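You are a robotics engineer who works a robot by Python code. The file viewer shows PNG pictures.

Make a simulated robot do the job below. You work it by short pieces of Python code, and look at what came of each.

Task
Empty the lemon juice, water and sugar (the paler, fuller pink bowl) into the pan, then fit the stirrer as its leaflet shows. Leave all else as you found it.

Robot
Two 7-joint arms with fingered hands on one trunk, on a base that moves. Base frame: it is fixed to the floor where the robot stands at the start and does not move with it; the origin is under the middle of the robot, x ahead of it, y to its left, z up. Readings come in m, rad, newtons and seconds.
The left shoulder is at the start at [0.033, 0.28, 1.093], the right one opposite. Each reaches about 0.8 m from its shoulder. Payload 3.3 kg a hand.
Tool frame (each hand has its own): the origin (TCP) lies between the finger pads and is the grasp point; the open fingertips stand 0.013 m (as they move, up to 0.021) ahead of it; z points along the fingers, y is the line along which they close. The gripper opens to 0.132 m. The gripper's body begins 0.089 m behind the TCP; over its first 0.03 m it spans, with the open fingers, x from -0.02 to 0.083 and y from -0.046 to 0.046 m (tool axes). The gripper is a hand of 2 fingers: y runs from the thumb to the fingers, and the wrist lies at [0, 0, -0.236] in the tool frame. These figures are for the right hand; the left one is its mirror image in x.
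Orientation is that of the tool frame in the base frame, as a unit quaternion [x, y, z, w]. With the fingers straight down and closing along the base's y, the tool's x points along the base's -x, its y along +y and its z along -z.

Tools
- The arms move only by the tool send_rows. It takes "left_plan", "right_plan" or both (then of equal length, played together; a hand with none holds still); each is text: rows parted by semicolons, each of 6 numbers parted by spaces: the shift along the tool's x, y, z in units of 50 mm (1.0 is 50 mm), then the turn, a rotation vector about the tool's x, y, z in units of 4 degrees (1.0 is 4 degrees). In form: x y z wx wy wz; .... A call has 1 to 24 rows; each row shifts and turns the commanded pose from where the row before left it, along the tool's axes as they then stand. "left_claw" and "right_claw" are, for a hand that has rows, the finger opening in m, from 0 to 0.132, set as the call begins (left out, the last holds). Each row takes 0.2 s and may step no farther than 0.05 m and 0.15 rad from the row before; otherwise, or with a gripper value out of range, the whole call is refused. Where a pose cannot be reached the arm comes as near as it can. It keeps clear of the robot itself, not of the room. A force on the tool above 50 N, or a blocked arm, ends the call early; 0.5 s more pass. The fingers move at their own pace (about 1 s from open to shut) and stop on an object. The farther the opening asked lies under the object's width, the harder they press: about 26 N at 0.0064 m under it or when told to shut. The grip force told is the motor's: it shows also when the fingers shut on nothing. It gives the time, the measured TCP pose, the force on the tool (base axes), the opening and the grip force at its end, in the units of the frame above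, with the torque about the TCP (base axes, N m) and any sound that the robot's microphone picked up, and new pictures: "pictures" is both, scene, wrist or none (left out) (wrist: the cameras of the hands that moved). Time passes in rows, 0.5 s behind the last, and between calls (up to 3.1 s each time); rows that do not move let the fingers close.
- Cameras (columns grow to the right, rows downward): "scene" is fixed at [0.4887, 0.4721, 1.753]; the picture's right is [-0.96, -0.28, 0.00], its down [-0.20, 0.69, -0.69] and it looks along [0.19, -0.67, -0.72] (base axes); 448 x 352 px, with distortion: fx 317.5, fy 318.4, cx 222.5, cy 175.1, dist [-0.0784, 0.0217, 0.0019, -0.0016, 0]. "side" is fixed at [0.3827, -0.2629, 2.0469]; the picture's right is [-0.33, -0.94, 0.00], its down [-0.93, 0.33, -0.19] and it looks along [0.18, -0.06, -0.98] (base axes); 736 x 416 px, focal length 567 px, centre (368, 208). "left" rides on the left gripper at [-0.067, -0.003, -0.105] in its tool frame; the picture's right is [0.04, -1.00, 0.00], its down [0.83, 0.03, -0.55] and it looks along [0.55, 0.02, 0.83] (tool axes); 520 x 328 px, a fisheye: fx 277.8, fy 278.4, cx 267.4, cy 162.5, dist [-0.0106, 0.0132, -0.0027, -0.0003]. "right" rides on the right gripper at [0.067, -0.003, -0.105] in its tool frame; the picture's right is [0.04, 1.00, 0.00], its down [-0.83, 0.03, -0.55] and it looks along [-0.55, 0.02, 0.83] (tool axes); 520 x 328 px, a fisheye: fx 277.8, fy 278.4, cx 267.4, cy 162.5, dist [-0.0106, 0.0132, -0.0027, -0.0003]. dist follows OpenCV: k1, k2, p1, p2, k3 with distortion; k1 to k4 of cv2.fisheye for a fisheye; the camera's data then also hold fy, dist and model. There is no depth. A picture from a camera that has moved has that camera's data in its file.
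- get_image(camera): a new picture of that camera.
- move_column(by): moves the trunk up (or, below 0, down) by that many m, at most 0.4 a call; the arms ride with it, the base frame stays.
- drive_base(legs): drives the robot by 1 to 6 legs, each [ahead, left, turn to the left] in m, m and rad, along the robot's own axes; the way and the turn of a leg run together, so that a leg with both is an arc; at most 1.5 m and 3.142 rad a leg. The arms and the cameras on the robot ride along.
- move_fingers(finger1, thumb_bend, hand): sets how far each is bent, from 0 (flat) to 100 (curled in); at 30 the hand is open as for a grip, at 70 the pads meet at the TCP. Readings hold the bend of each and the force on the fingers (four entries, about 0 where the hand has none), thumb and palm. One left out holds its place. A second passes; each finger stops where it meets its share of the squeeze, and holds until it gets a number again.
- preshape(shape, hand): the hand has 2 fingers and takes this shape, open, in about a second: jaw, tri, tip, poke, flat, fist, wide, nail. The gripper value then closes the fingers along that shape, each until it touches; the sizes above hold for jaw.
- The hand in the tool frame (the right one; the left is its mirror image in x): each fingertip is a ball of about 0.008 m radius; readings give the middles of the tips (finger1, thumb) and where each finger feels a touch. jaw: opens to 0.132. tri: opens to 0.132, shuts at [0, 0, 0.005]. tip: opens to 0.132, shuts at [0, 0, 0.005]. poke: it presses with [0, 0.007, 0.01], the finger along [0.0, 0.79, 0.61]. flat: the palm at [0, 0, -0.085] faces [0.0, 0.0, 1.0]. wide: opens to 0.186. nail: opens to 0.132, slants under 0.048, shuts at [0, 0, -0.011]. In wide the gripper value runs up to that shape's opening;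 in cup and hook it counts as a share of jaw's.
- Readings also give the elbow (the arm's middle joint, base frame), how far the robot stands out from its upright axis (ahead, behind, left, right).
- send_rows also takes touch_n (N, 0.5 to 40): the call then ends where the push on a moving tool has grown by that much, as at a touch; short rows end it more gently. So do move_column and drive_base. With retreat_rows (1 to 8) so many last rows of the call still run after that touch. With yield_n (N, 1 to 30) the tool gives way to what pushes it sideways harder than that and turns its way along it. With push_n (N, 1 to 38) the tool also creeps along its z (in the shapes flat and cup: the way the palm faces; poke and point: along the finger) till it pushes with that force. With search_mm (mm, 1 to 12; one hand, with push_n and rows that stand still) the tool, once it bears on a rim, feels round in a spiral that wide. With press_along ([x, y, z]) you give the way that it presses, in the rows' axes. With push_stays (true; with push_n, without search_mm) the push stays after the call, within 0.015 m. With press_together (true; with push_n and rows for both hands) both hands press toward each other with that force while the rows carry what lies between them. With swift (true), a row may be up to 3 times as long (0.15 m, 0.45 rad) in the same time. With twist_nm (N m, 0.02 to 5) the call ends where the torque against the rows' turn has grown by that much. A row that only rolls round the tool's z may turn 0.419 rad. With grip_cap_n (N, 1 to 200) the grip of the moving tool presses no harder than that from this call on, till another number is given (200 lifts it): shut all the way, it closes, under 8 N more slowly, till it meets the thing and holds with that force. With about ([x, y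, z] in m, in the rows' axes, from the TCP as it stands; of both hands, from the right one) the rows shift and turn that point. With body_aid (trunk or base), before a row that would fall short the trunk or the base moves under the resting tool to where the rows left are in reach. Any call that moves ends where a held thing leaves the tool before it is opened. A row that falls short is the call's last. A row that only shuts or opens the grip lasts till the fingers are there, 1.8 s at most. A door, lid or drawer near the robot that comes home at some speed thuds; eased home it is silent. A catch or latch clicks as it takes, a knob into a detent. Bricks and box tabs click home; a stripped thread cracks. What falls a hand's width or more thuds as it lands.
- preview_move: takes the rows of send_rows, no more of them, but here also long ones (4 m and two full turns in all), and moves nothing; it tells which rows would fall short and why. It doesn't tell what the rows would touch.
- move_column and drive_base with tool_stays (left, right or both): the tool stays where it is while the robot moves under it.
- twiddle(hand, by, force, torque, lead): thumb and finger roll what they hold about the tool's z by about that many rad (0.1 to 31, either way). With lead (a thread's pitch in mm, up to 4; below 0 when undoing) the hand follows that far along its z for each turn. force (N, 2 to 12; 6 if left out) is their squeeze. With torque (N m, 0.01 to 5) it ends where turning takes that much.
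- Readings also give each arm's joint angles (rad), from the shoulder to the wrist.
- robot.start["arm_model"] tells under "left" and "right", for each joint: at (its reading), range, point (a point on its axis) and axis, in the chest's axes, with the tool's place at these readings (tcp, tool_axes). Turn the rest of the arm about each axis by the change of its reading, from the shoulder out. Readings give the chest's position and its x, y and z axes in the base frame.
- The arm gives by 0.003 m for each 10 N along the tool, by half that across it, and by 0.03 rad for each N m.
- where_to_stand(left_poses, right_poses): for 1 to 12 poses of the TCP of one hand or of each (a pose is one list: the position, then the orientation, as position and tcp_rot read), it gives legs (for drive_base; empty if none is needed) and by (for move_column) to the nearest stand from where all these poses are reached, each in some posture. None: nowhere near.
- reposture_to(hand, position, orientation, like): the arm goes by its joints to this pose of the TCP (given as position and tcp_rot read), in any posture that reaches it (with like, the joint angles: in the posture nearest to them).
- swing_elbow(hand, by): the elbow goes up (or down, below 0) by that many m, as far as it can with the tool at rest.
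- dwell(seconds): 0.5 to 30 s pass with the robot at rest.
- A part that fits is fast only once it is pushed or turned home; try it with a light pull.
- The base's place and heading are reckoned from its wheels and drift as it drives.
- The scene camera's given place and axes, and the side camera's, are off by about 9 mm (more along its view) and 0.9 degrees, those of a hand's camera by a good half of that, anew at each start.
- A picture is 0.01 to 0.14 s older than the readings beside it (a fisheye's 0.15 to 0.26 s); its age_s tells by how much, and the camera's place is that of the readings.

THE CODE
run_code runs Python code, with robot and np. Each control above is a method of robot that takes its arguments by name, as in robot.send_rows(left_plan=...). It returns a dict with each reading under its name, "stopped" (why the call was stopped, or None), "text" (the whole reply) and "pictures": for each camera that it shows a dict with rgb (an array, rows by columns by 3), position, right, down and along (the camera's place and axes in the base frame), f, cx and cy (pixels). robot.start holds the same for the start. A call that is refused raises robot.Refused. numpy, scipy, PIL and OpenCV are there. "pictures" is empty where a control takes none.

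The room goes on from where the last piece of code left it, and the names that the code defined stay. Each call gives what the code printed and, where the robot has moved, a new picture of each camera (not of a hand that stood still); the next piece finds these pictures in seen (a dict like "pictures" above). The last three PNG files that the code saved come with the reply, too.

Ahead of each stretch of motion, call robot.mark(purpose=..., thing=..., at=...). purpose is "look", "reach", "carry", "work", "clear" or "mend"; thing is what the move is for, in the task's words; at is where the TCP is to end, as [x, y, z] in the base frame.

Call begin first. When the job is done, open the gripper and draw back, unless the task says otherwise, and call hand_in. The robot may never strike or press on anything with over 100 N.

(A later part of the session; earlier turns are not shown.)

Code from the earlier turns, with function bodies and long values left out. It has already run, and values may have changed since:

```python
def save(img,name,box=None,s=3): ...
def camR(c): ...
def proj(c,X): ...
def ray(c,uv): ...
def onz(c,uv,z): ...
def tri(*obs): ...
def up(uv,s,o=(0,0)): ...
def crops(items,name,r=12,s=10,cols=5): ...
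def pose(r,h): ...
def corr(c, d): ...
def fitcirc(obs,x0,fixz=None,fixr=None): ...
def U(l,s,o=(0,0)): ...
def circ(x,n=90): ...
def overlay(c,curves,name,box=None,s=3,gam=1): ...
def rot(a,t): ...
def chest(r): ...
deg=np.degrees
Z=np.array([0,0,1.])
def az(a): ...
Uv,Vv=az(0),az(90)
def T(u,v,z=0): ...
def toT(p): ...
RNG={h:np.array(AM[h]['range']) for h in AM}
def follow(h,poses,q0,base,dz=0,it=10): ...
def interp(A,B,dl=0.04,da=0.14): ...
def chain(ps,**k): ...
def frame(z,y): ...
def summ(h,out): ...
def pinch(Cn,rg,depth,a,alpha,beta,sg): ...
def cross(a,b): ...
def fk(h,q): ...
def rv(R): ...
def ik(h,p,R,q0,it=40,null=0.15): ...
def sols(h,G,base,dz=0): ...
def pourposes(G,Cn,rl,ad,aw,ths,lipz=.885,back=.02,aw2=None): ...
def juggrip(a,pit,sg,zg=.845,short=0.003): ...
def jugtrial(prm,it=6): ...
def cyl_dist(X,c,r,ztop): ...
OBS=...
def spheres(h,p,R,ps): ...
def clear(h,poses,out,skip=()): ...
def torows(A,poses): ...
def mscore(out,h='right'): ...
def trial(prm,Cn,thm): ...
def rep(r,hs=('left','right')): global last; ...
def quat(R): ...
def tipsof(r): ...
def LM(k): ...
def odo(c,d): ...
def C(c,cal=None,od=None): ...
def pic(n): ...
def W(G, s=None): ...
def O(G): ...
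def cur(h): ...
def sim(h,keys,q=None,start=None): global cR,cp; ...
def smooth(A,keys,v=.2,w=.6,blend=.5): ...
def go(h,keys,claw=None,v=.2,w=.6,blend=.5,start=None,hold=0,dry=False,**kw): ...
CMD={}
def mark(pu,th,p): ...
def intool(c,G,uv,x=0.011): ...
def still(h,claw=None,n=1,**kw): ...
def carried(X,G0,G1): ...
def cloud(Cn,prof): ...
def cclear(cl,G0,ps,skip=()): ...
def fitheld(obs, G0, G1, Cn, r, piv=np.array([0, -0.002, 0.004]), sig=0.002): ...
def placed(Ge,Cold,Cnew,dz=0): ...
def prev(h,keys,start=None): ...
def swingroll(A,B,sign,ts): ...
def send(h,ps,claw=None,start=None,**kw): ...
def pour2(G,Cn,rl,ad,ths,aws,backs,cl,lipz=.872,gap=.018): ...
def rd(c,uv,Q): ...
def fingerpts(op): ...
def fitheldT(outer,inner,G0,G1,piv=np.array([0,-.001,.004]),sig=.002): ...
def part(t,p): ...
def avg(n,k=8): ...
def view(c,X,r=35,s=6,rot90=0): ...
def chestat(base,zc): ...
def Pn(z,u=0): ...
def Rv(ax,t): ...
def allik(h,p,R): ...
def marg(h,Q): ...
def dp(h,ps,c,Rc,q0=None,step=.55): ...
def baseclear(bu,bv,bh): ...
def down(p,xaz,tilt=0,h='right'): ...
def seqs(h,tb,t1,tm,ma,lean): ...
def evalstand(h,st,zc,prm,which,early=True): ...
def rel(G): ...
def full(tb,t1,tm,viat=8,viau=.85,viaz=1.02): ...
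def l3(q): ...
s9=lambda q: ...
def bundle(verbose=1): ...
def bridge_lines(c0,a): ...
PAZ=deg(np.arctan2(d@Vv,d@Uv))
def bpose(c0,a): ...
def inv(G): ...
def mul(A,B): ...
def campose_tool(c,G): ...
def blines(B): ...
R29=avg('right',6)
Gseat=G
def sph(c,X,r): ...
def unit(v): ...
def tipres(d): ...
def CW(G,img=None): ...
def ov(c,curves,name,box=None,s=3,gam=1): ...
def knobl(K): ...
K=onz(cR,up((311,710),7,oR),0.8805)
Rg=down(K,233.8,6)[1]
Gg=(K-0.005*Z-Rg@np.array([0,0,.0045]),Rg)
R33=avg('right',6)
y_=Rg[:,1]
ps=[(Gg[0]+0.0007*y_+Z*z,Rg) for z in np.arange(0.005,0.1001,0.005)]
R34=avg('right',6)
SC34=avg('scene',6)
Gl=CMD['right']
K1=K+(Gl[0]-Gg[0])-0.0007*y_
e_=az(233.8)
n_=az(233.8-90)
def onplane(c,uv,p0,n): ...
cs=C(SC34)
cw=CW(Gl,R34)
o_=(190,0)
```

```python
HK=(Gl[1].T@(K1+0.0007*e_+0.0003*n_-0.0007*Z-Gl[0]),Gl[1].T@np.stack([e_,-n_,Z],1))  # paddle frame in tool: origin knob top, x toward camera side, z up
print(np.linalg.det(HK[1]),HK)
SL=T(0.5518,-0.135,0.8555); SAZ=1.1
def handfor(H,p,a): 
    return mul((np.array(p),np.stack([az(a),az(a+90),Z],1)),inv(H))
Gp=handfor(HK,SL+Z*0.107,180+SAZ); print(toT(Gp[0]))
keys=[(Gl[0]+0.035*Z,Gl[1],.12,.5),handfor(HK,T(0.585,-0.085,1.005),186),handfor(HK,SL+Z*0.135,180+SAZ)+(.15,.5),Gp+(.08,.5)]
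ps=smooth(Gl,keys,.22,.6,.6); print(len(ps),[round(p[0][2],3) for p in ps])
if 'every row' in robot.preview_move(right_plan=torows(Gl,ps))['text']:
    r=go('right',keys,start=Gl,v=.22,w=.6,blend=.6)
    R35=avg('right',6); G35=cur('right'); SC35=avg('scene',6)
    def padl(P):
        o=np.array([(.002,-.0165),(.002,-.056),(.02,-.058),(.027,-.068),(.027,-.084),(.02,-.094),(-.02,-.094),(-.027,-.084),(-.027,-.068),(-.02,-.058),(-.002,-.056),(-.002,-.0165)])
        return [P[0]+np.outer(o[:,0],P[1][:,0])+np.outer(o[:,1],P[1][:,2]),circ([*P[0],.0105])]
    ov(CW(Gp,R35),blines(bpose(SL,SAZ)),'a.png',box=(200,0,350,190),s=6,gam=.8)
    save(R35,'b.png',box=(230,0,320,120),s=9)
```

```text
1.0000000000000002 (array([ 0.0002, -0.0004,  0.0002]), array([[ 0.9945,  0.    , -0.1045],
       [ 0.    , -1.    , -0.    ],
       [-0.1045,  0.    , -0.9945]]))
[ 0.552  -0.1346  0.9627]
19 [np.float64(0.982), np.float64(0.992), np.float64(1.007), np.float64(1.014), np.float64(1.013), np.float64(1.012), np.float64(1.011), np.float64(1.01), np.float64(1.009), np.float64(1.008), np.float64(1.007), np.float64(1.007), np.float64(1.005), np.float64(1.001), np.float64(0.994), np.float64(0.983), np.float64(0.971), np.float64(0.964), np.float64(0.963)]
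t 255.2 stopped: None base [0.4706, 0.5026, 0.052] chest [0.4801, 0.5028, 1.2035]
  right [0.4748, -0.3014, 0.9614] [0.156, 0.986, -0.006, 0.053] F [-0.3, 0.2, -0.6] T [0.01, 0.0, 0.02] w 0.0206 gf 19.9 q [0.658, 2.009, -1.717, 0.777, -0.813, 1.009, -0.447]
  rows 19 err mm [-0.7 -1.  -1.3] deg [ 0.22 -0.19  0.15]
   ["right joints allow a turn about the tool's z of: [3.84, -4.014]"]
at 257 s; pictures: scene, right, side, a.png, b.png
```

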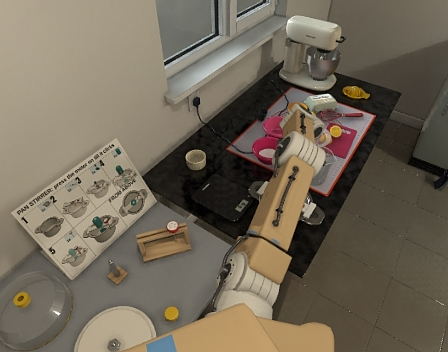

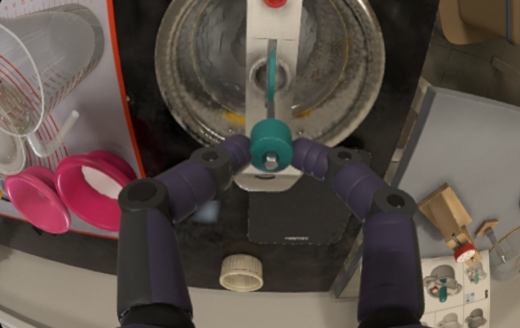

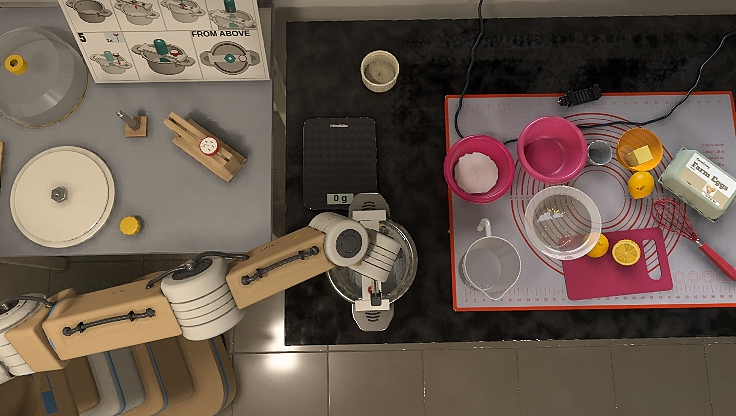

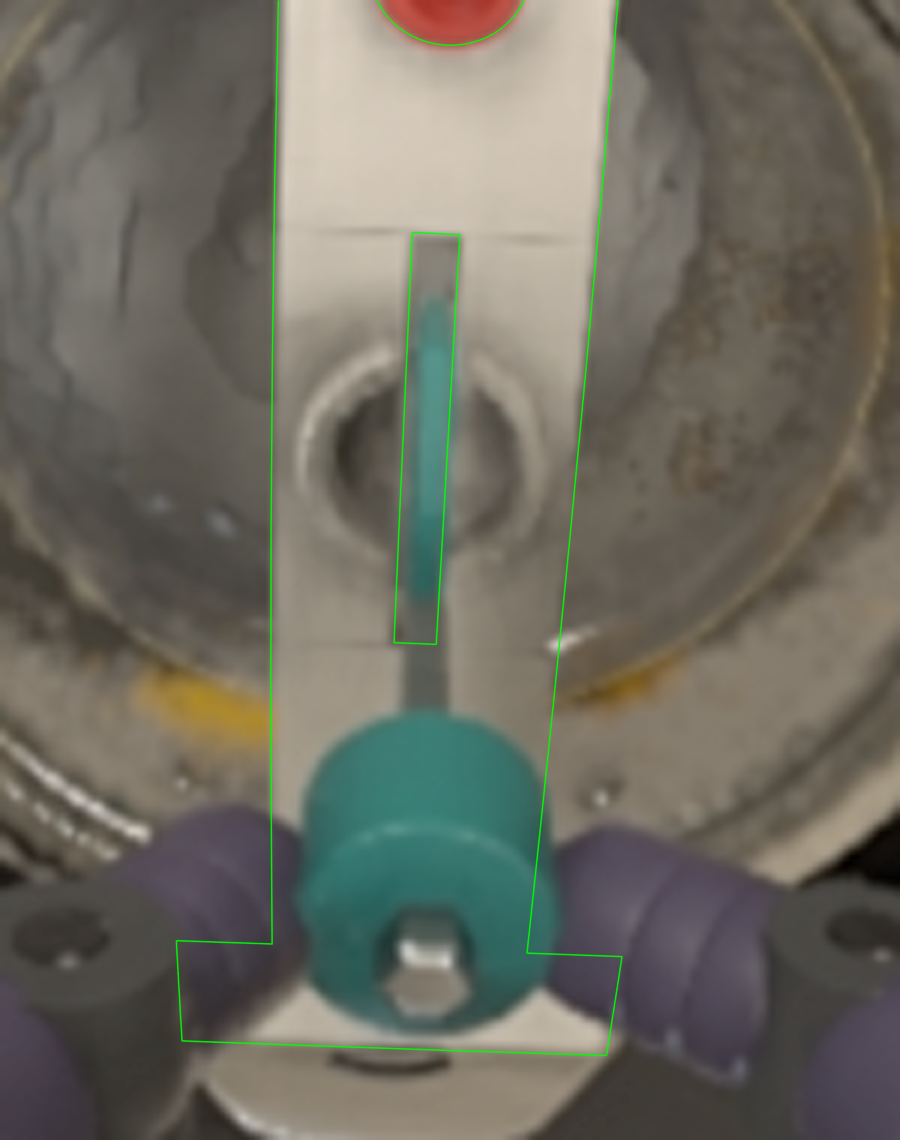

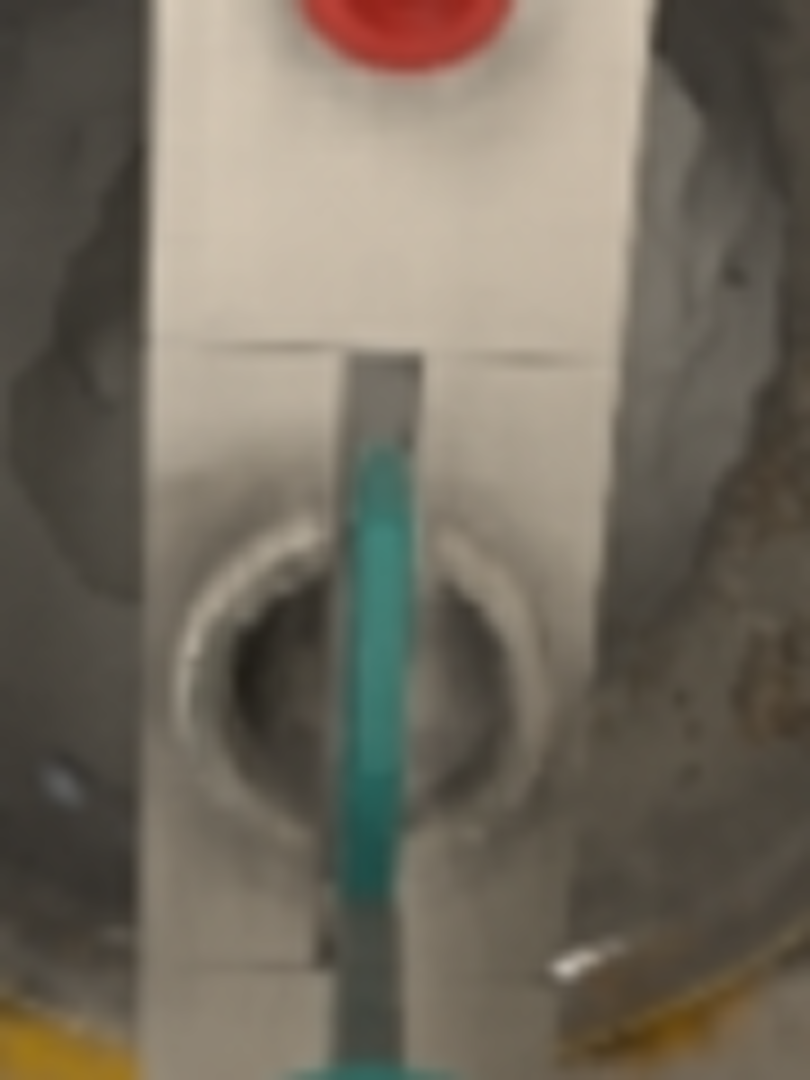

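```python
y_=Gp[1][:,1]
ps=[(Gp[0]+0.0004*y_-Z*z,Gp[1]) for z in np.arange(0.005,0.0951,0.005)]
mark('carry','stirrer paddle',Gp[0]-0.0905*Z)
r=send('right',ps,start=Gp,touch_n=3)
R36=avg('right',6); G36=cur('right'); print(toT(G36[0]))
save(R36,'a.png',box=(190,30,350,230),s=5)
```

```text
t 261.2 stopped: stopped in row 19 (right hand): the force on the tool changed by as much as was asked; the commanded pose now lies on the row's line, as far along as the tool got base [0.4706, 0.5025, 0.052] chest [0.4799, 0.5027, 1.2035]
  right [0.4756, -0.3008, 0.8766] [0.156, 0.986, -0.005, 0.052] F [-0.4, 0.4, -0.2] T [-0.02, 0.01, 0.05] w 0.0205 gf 19.8 q [1.03, 1.894, -2.073, 0.745, -0.682, 0.883, -0.379]
  rows 19 err mm [-0.1 -0.7  8.9] deg [ 0.35 -0.09  0.15]
   ["stopped in row 19 (right hand): the force on the tool changed by as much as was asked; the commanded pose now lies on the row's line, as far along as the tool got"]
[ 0.5522 -0.1349  0.8766]
at 262 s; pictures: scene, right, side, a.png
```

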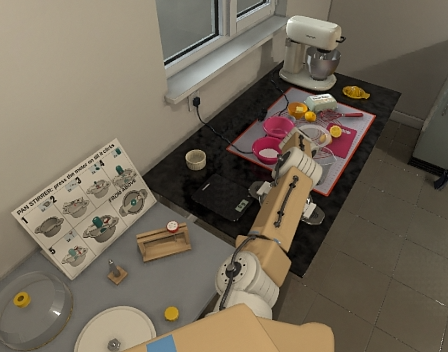

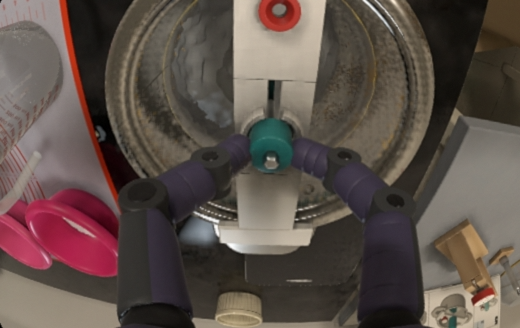

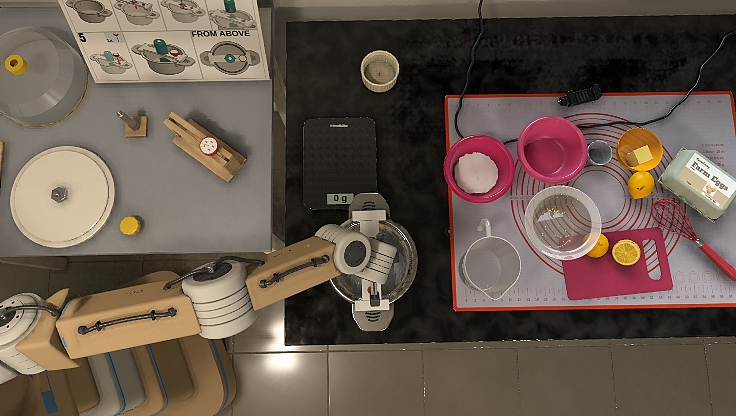

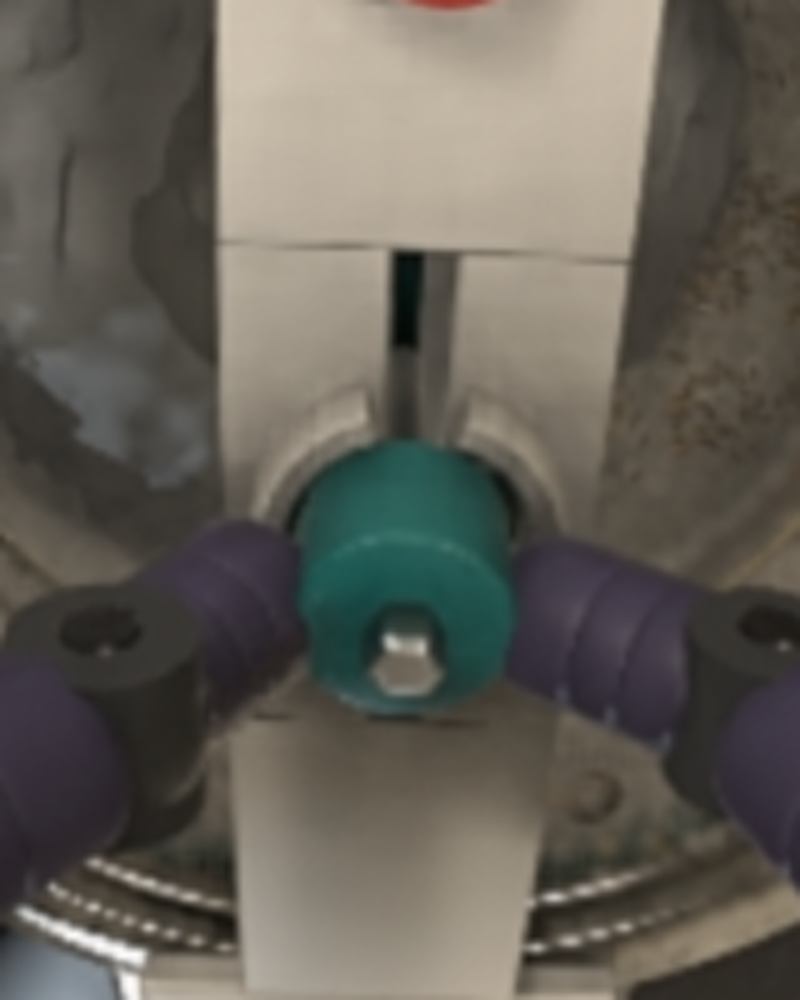

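```python
print(last['right_finger forces'],last.get('right_touch'),last['right_fingertips'])
Gi=(Gp[0]+0.0004*y_-Z*0.086,Gp[1])
c36=CW(Gi,R36)
def ringl(S,h=.007,ro=.0155,ri=.012): return [circ([*(S+h*Z),ro]),circ([*(S+h*Z),ri]),circ([*S,ro])]
P=mul(Gi,HK)
ov(c36,blines(bpose(SL,SAZ))+ringl(SL)+[circ([*P[0],.0105]),circ([*(P[0]-.0165*Z),.0105])],'a.png',box=(225,65,315,185),s=9,gam=.7)
Gs=Gseat
ov(CW(Gs,R29),blines(bpose(SL-0.001*Vv,SAZ))+ringl(SL-0.001*Vv),'b.png',box=(225,85,325,205),s=9,gam=1)
save(R29,'c.png',box=(225,85,325,205),s=9)
```

```text
[17.4, 0.1, 0.1, 0.0, 16.8, 0.1] [[0.0018, 0.0105, 0.0043], [0.001, -0.0109, 0.0033]] [[0.0006, 0.0147, 0.0043], [0.0005, -0.0159, 0.0034]]
at 262 s; pictures: a.png, b.png, c.png
```

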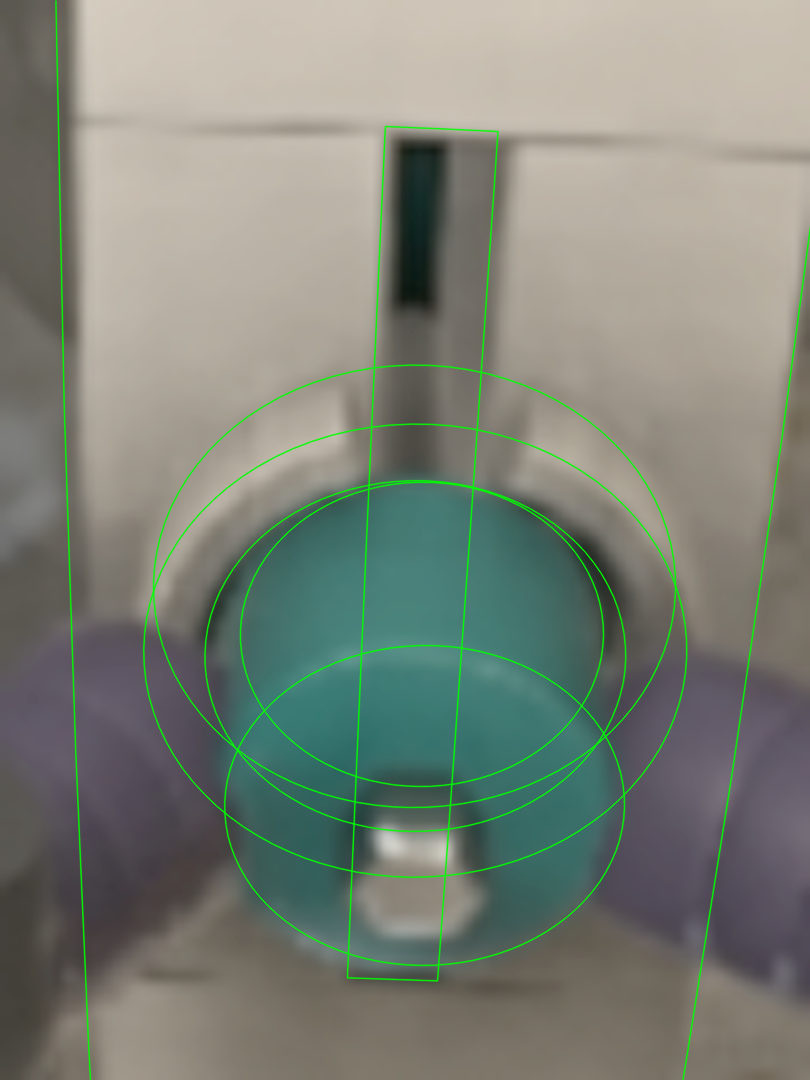

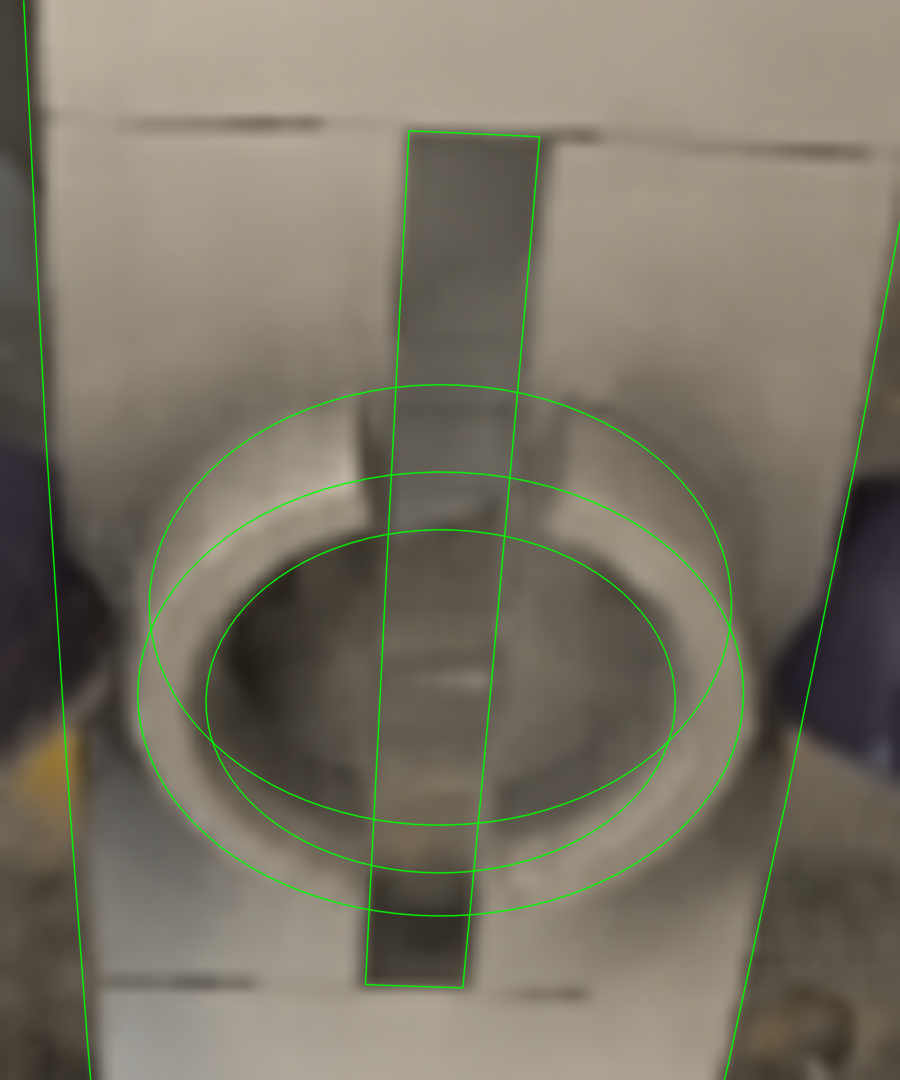

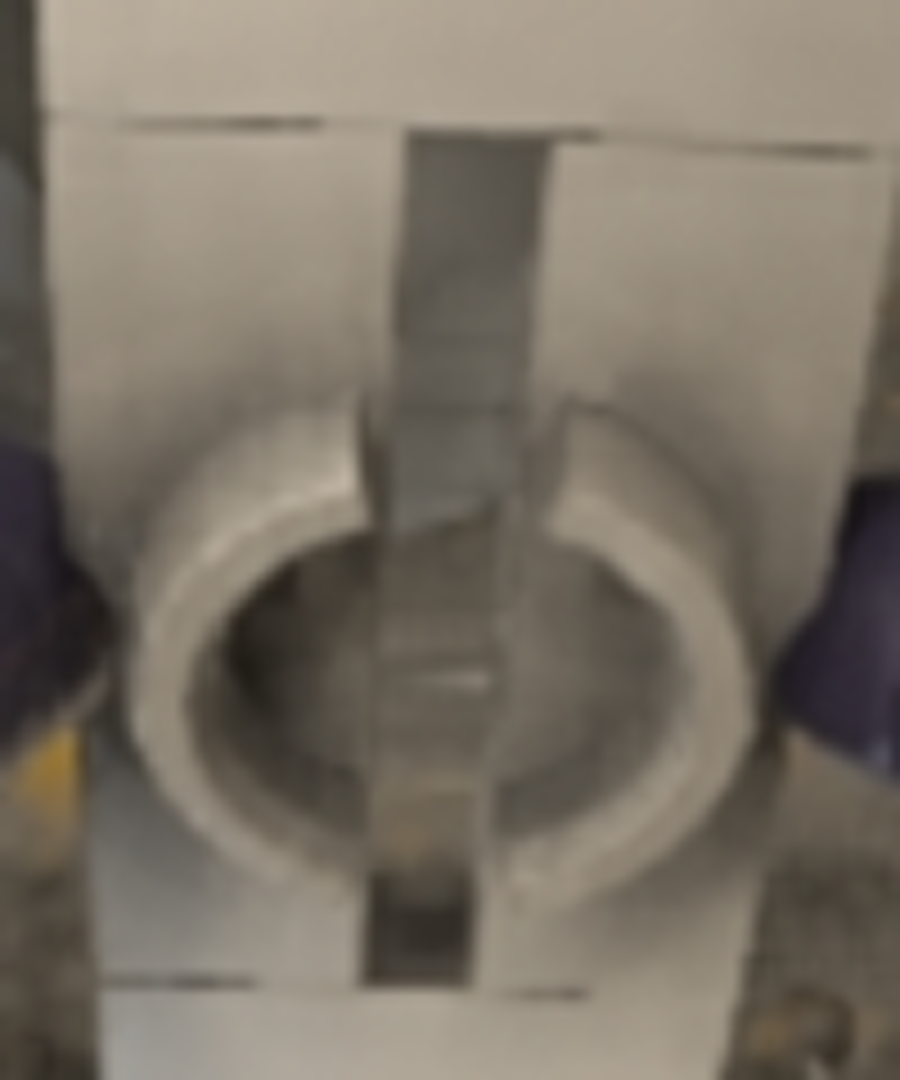

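```python
print(RNG['right']); print(OBS)
c,Rc=W(chest(last)); print(toT(c), toT(c+Rc@fk('right',np.array(last['right_joint angles']))[2][1]))
```

```text
[[-1.1519  2.9671]
 [-0.4014  2.5656]
 [-2.5656  2.5656]
 [ 0.0349  2.5133]
 [-1.4661  1.4661]
 [-2.0071  2.0071]
 [-3.002   3.002 ]]
{'jug': (array([ 0.377, -0.535,  0.897]), 0.06, 0.899), 'jugh': (array([ 0.4526, -0.561 ,  0.897 ]), 0.015, 0.887), 'pan': (array([ 0.4747, -0.3054,  0.848 ]), 0.1, 0.85), 'dark': (array([ 0.588 , -0.6078]), 0.08, 0.828), 'su': (array([ 0.571, -0.777,  0.821]), 0.08, 0.827), 'ju': (array([ 0.4111, -0.7277]), 0.083, 0.841), 'lemon': ([0.336, -0.796], 0.03, 0.825), 'table': ([0.5, -0.5], 3, 0.772), 'panh1': (array([ 0.5834, -0.3428,  0.848 ]), 0.045, 0.85), 'panh2': (array([ 0.366, -0.268,  0.848]), 0.045, 0.85), 'spout': (array([ 0.3208, -0.5164,  0.8952]), 0.015, 0.899), 'rack': (array([ 0.8121, -0.0681,  0.    ]), 0.05, 0.89), 'rack2': (array([ 0.8854, -0.0087,  0.    ]), 0.05, 0.89), 'yk': (array([0.7399, 0.1799, 0.    ]), 0.022, 0.79)}
[0.2918 0.6252 1.2035] [0.4136 0.3756 1.2042]
at 262 s; pictures: none, as the robot has not moved
```

```python
L5=avg('left',8)
MO=T(0.884,0.809,0.8276)
def motl(M,r=.021,h=.069): return [circ([*M,r]),circ([*(M-h*Z),r])]
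overlay(L5,motl(MO),'a.png',s=3,gam=.8)
c,Rc=W(chest(last))
for xaz,tilt in [(226,25),(226,30),(226,35),(226,40),(215,35),(200,35),(240,35)]:
    for z in (0.815,0.93):
        g=down(T(0.884,0.809,z),xaz,tilt); Q=allik('right',(g[0]-c)@Rc,Rc.T@g[1])
        if len(Q): m=marg('right',Q); print(xaz,tilt,z,len(Q),round(m.max(),2),np.round(Q[m.argmax()],2))
        else: print(xaz,tilt,z,'none')
```

```text
226 25 0.815 none
226 25 0.93 26 0.18 [ 1.24 -0.21 -0.23  0.54 -0.63 -1.26 -1.02]
226 30 0.815 21 0.18 [ 0.98 -0.23 -0.29  0.54 -0.23 -0.97 -1.38]
226 30 0.93 53 0.28 [ 1.73 -0.12 -2.15  0.73 -0.79  0.24  0.66]
226 35 0.815 51 0.27 [ 0.92 -0.12 -0.49  0.7  -0.41 -0.89 -1.08]
226 35 0.93 55 0.41 [ 1.69  0.01 -1.97  0.92 -0.79 -0.01  0.6 ]
226 40 0.815 52 0.35 [ 0.87 -0.05 -0.6   0.83 -0.42 -0.82 -0.96]
226 40 0.93 55 0.5 [ 1.67  0.1  -1.93  1.08 -0.72 -0.18  0.6 ]
215 35 0.815 50 0.27 [ 0.95 -0.12 -0.68  0.7  -0.35 -0.92 -0.78]
215 35 0.93 55 0.35 [ 1.63 -0.05 -1.8   0.83 -0.95 -0.2   0.66]
200 35 0.815 20 0.18 [ 1.02 -0.22 -0.81  0.55 -0.21 -0.98 -0.54]
200 35 0.93 52 0.26 [ 1.27 -0.15 -0.82  0.7  -0.89 -1.12  0.06]
240 35 0.815 43 0.22 [ 1.46 -0.08 -2.33  0.6  -0.36  0.28  0.48]
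240 35 0.93 54 0.41 [ 1.74  0.04 -2.16  0.92 -0.58  0.23  0.48]
at 266 s; pictures: a.png
```

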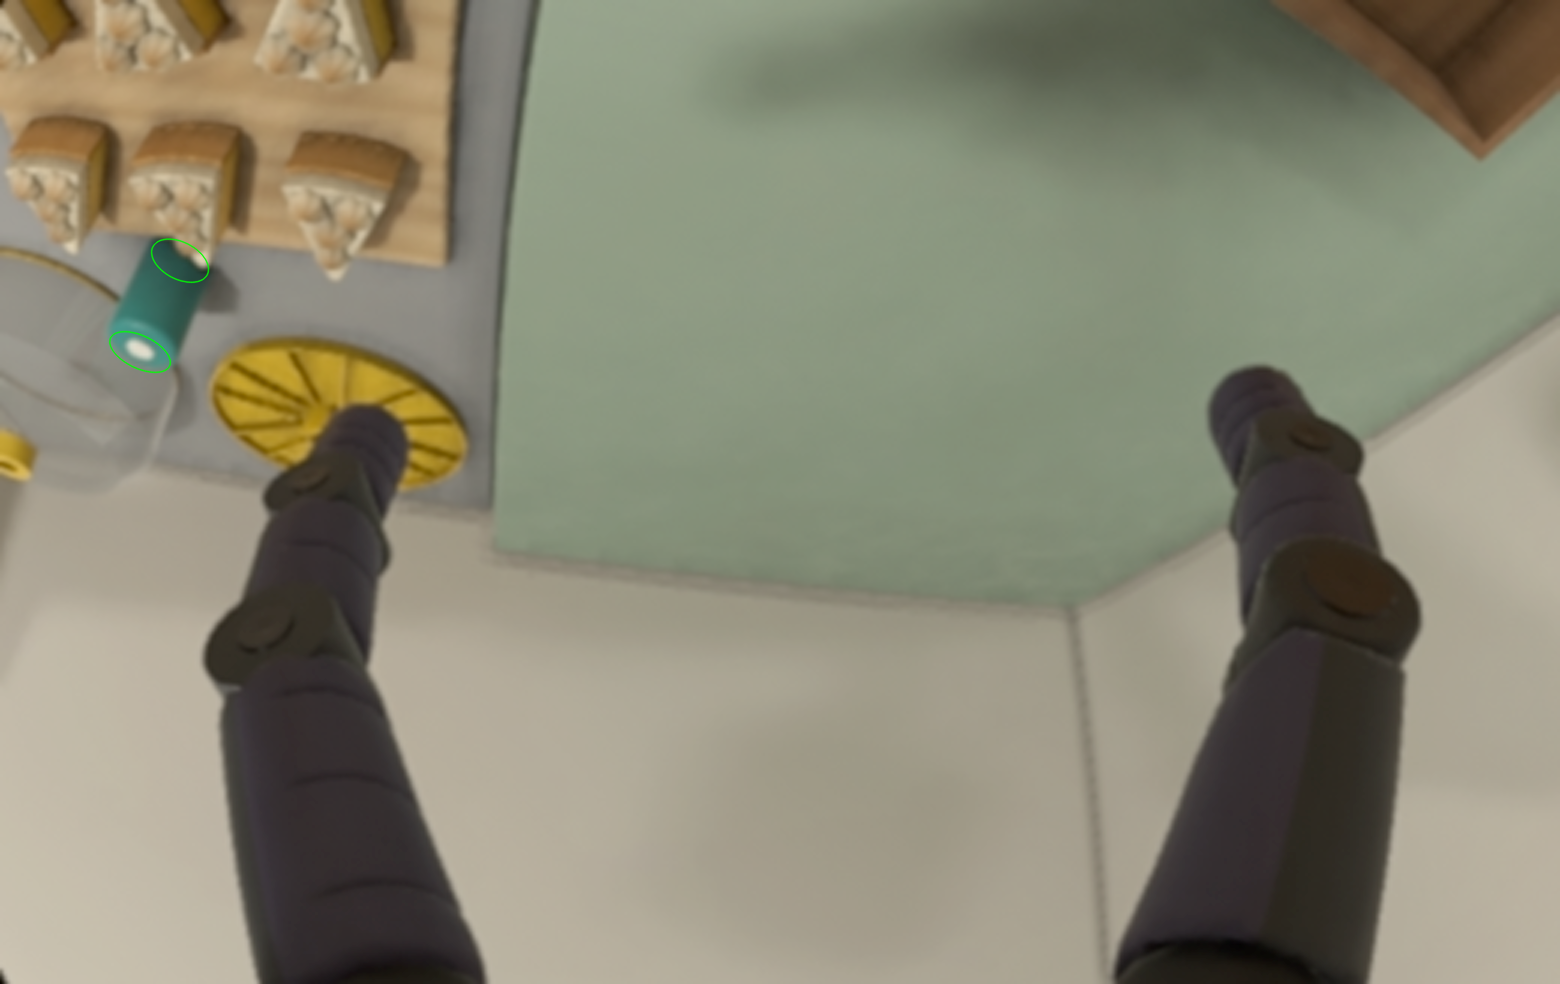

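```python
G=cur('right'); q0=np.array(last['right_joint angles'])
Gr=(G[0]+0.05*Z,G[1])
qr,_=ik('right',(Gr[0]-c)@Rc,Rc.T@Gr[1],q0)
TILT=35
Gm=down(T(0.884,0.809,0.816),226,TILT); Gmh=(Gm[0]-0.05*Gm[1][:,2]+0.02*Z,Gm[1])
qm,e=ik('right',(Gmh[0]-c)@Rc,Rc.T@Gmh[1],[1.69,0.01,-1.97,0.92,-0.79,-0.01,0.6]); print(qr,qm,e)
def fkw(q): p,R=fk('right',q)[:2]; return c+Rc@p,Rc@R
def desc(g):
    z=g[1][:,2]; x=g[1][:,0]; return np.round(toT(g[0]),3),'lean',round(deg(np.arctan2(-z@Vv,-z@Uv))%360),'tilt',round(deg(np.arccos(-z[2]))),'xaz',round(deg(np.arctan2(x@Vv,x@Uv))%360)
for t in np.linspace(0,1,9): print(desc(fkw(qr+(qm-qr)*t)))
cands={
 'a':[Gr,down(T(0.62,-0.03,0.96),165,28),down(T(0.80,0.25,0.97),180,33),down(T(0.85,0.58,0.95),210,35),Gmh,Gm],
 'b':[Gr,down(T(0.64,-0.03,0.95),180,35),down(T(0.82,0.25,0.95),195,38),down(T(0.86,0.58,0.93),215,38),Gmh,Gm],
 'c':[Gr,down(T(0.66,-0.02,0.95),185,20),down(T(0.84,0.28,0.95),200,30),down(T(0.87,0.58,0.93),215,35),Gmh,Gm],
 'd':[Gr,down(T(0.60,0.0,0.94),170,35),down(T(0.72,0.25,0.94),185,40),down(T(0.80,0.58,0.93),210,40),Gmh,Gm],
}
for k,v in cands.items():
    print(k,end=' '); prev('right',v)
```

```text
[ 0.7846  1.9359 -1.8416  0.742  -0.7619  0.9664 -0.4165] [ 1.4377  0.1503 -1.6063  1.0561 -0.8705 -0.3609  0.3515] 4.699813123330296e-12
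(array([ 0.552, -0.135,  0.927]), 'lean', 185, 'tilt', 6, 'xaz', 181)
(array([ 0.632, -0.07 ,  0.838]), 'lean', 229, 'tilt', 6, 'xaz', 185)
(array([0.711, 0.021, 0.771]), 'lean', 248, 'tilt', 8, 'xaz', 190)
(array([0.785, 0.132, 0.729]), 'lean', 250, 'tilt', 10, 'xaz', 195)
(array([0.845, 0.258, 0.714]), 'lean', 245, 'tilt', 12, 'xaz', 201)
(array([0.888, 0.394, 0.725]), 'lean', 236, 'tilt', 15, 'xaz', 207)
(array([0.908, 0.532, 0.759]), 'lean', 230, 'tilt', 20, 'xaz', 213)
(array([0.901, 0.666, 0.812]), 'lean', 226, 'tilt', 27, 'xaz', 219)
(array([0.864, 0.788, 0.877]), 'lean', 226, 'tilt', 35, 'xaz', 226)
a every row is in reach
b every row is in reach
c every row is in reach
d right hand would fall short: row 3, 4, 5, 6 (row 3: joint 4 at its end (1 is at the shoulder); short by 0.024 m and 0.017 rad; another posture of the arm reaches the last pose; with body_aid the robot looks for a place from which the rows are in reach)
at 270 s; pictures: scene, side
```

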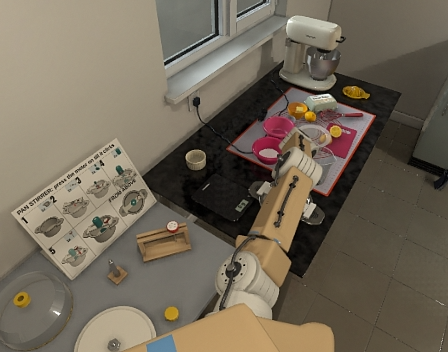

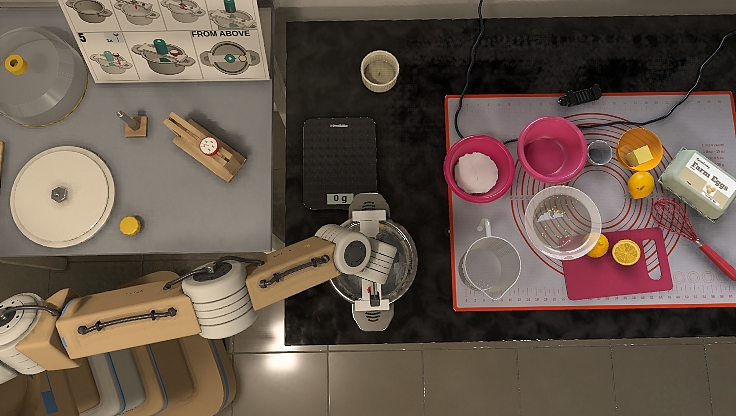

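```python
out_=cands['c']
for xaz in (120,135,150,165,181):
    for lab,back in [('1',[(Gm[0]+0.10*Z,Gm[1]),down(T(0.86,0.58,0.97),205,35),down(T(0.80,0.25,0.98),(205+xaz)/2,35),down(T(0.62,-0.05,0.98),xaz+8,35)]),
                 ('2',[(Gm[0]+0.10*Z,Gm[1]),down(T(0.87,0.55,0.97),200,35),down(T(0.84,0.22,0.97),(195+xaz)/2,35),down(T(0.66,-0.08,0.97),xaz+8,35)])]:
        print(xaz,lab,end=' '); prev('right',out_+back+[down(Pn(0.95),xaz,35),down(Pn(0.905),xaz,35)])
for xaz in (120,135,150,165,181):
    g=down(Pn(0.915),xaz,35); Q=allik('right',(g[0]-c)@Rc,Rc.T@g[1]); m=marg('right',Q)
    if len(Q): print(xaz,len(Q),round(m.max(),2),np.round(Q[m.argmax()],2))
```

```text
120 1 right hand would fall short: row 9, 10, 11, 12 (row 9: joint 3, 5 at its end (1 is at the shoulder); short by 0.028 m and 0.052 rad; another posture of the arm reaches the last pose; with body_aid the robot looks for a place from which the rows are in reach)
120 2 right hand would fall short: row 10, 11, 12 (row 10: joint 3, 5 at its end (1 is at the shoulder); short by 0.34 m and 0.489 rad; another posture of the arm reaches the last pose; with body_aid the robot looks for a place from which the rows are in reach)
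135 1 right hand would fall short: row 9, 10, 11, 12 (row 9: joint 3, 5 at its end (1 is at the shoulder); short by 0.036 m and 0.07 rad; another posture of the arm reaches the last pose; with body_aid the robot looks for a place from which the rows are in reach)
135 2 every row is in reach
150 1 every row is in reach
150 2 every row is in reach
165 1 every row is in reach
165 2 every row is in reach
181 1 every row is in reach
181 2 every row is in reach
120 73 0.56 [-0.56  2.01 -1.83  1.66  0.84 -0.3   1.62]
135 64 0.42 [-0.23  1.92 -2.15  1.52  1.02 -0.22  1.32]
150 58 0.27 [ 0.89  2.3  -2.27  1.47  0.29  0.29  0.54]
165 49 0.25 [ 1.08  2.31 -2.28  1.27  0.2   0.58  0.24]
181 61 0.32 [ 1.49  2.24 -1.94  0.78 -0.84  0.85 -0.78]
at 274 s; pictures: scene, side
```

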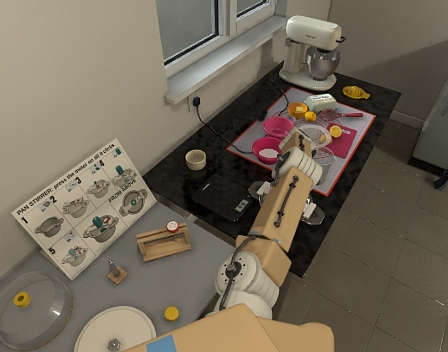

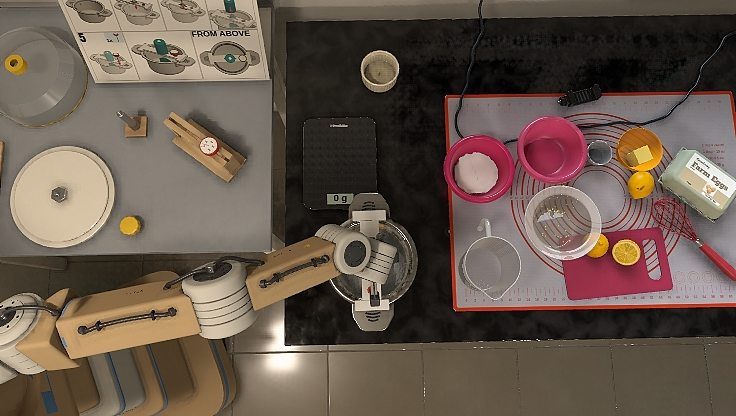

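```python
G=Gi
ps=[G,G]+[(G[0]+Z*z,G[1]) for z in (0.008,0.028,0.05)]
mark('clear','stirrer paddle',ps[-1][0])
r=send('right',ps,claw=0.05,start=Gi)
R37=avg('right',6); G37=cur('right'); print(toT(G37[0]))
c37=CW(CMD['right'],R37)
Kp=SL+0.0165*Z
ov(c37,blines(bpose(SL,SAZ))+[circ([*Kp,.0105]),circ([*(Kp+.0065*Z),.0035]),circ([*(SL+.007*Z),.0157])],'a.png',box=(225,35,315,155),s=9,gam=.8)
```

```text
t 276.6 stopped: None base [0.4706, 0.5026, 0.052] chest [0.4799, 0.5029, 1.2035]
  right [0.4744, -0.2996, 0.9266] [0.156, 0.986, -0.006, 0.052] F [0.2, 0.5, -1.1] T [0.02, 0.01, -0.04] w 0.0514 gf 0.1 q [0.796, 1.97, -1.82, 0.794, -0.775, 0.927, -0.422]
  rows 5 err mm [-1.3  0.5 -0.1] deg [ 0.24 -0.08  0.15]
[ 0.5507 -0.1342  0.9266]
at 277 s; pictures: scene, right, side, a.png
```

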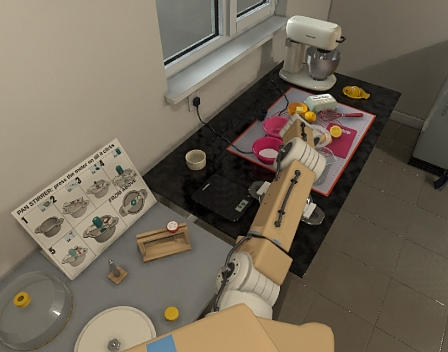

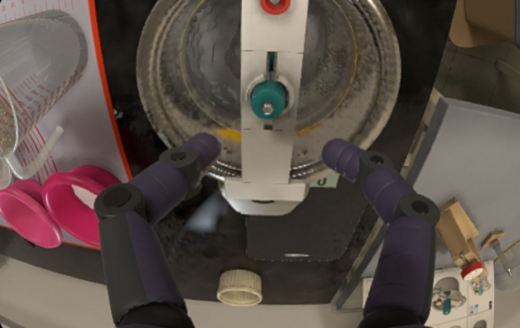

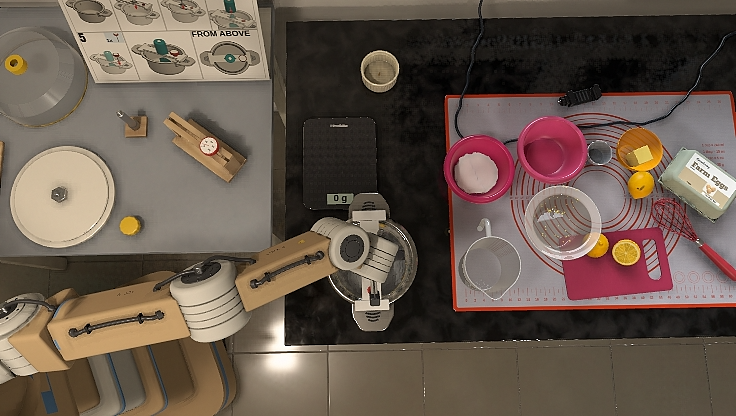

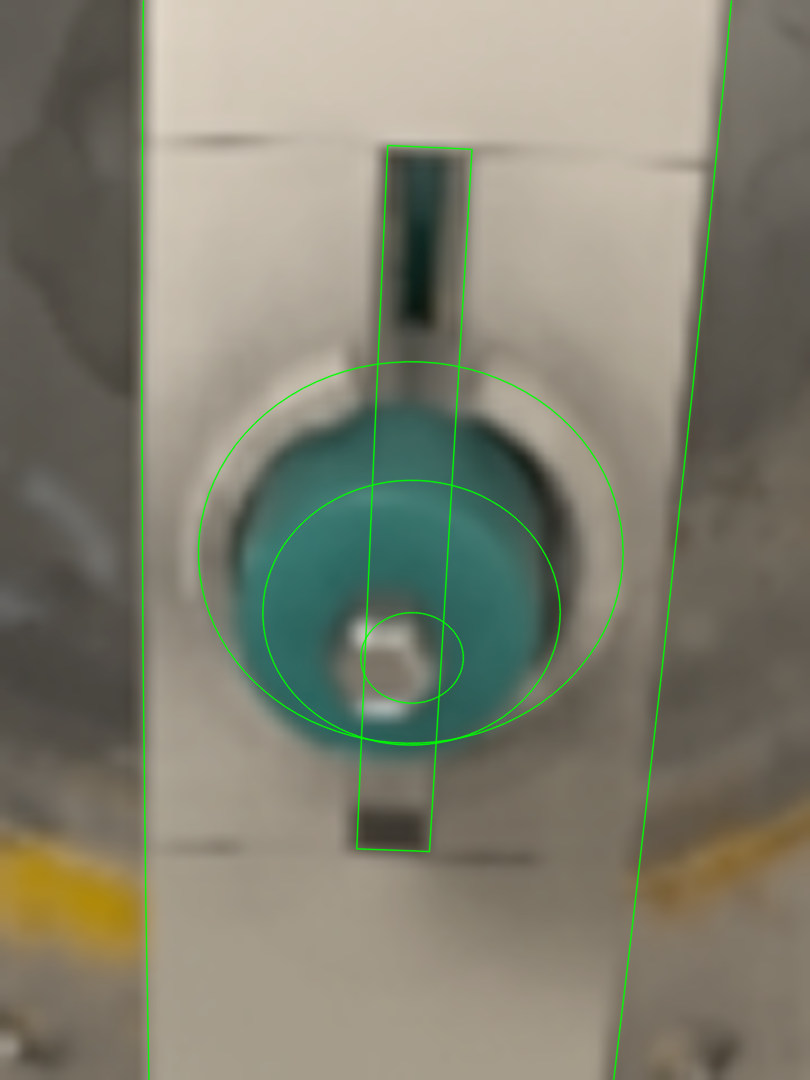

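```python
G=CMD['right']
keys=[down(T(0.66,-0.02,0.96),185,20),down(T(0.84,0.28,0.96),200,30),down(T(0.86,0.58,0.94),215,35),Gmh+(.2,.6)]
ps=smooth(G,keys,.28,.6,.6); print(len(ps))
tx=robot.preview_move(right_plan=torows(G,ps+[Gm]))['text']; print(tx)
pp,oo=sim('right',keys); print(summ('right',oo))
```

```text
23
every row is in reach
right fingertips at the last pose, as now bent (base frame): [[1.088, 0.511, 0.815], [1.118, 0.451, 0.815]]
Traceback (most recent call last):
  File "code112", line 6, in <module>
    pp,oo=sim('right',keys); print(summ('right',oo))
          ~~~^^^^^^^^^^^^^^
  File "code24", line 13, in sim
    c,Rc=W(chest(last)); q=np.array(last[h+'_joint angles'] if q is None else q); out=[]; ps=chain([start or cur(h)]+keys)
                                                                                             ~~~~~^^^^^^^^^^^^^^^^^^^^^^^^
  File "code9", line 43, in chain
    for A,B in zip(ps[:-1],ps[1:]): o+=interp(A,B,**k)
                                       ~~~~~~^^^^^^^^^
  File "code9", line 39, in interp
    (p0,R0),(p1,R1)=A,B; w=rv(R1@R0.T); n=int(max(1,np.ceil(np.linalg.norm(p1-p0)/dl),np.ceil(np.linalg.norm(w)/da)))
            ^^^^^^^
ValueError: too many values to unpack (expected 2)
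at 281 s; pictures: scene, side
```

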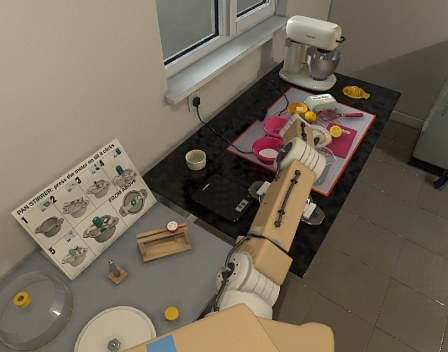

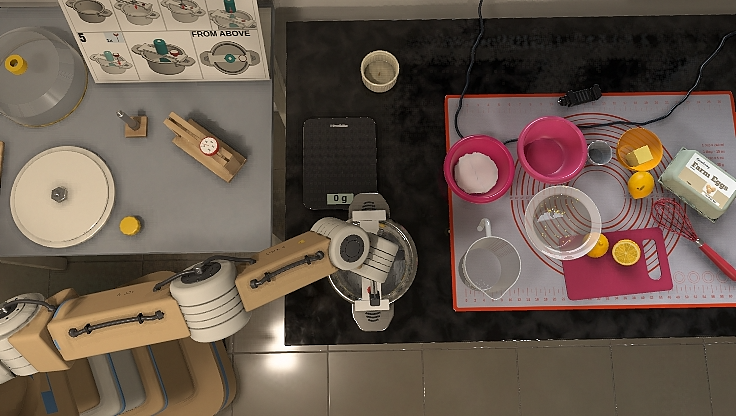

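```python
keys=[down(T(0.66,-0.02,0.96),185,20),down(T(0.83,0.28,0.96),200,30),down(T(0.86,0.58,0.94),215,35),Gmh]
ps=smooth(G,keys,.244,.7,.45); print(len(ps), max(np.linalg.norm(a[0]-b[0]) for a,b in zip([G]+ps,ps)))
tx=robot.preview_move(right_plan=torows(G,ps))['text']; print(tx)
if 'every row' in tx and len(ps)<=24:
    mark('reach','stirrer motor',Gm[0])
    r=send('right',ps,claw=0.068,start=G)
    R38=avg('right',6); SD38=avg('side',8); SC38=avg('scene',6); L6=avg('left',6); G38=cur('right')
    ov(CW(CMD['right'],R38),motl(MO),'a.png',s=3,gam=.8)
    overlay(SD38,blines(bpose(Pn(0.8555),PAZ))+[circ([*Pn(.872),.0105])],'b.png',box=(345,225,395,300),s=14,gam=.9)
```

```text
24 0.047298981124578934
every row is in reach
right fingertips at the last pose, as now bent (base frame): [[1.062, 0.498, 0.876], [1.092, 0.438, 0.877]]
t 290.0 stopped: None base [0.4706, 0.5026, 0.052] chest [0.482, 0.5067, 1.2032]
  right [1.0762, 0.4667, 0.8817] [-0.219, 0.928, 0.069, 0.293] F [0.6, 0.4, 0.6] T [-0.02, -0.01, 0.03] w 0.068 gf 0.0 q [1.365, 0.171, -1.419, 1.073, -0.942, -0.476, 0.246]
  rows 24 err mm [ 2.2 -1.7  4.7] deg [ 0.   -0.04 -0.23]
at 293 s; pictures: scene, right, side, a.png, b.png
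```

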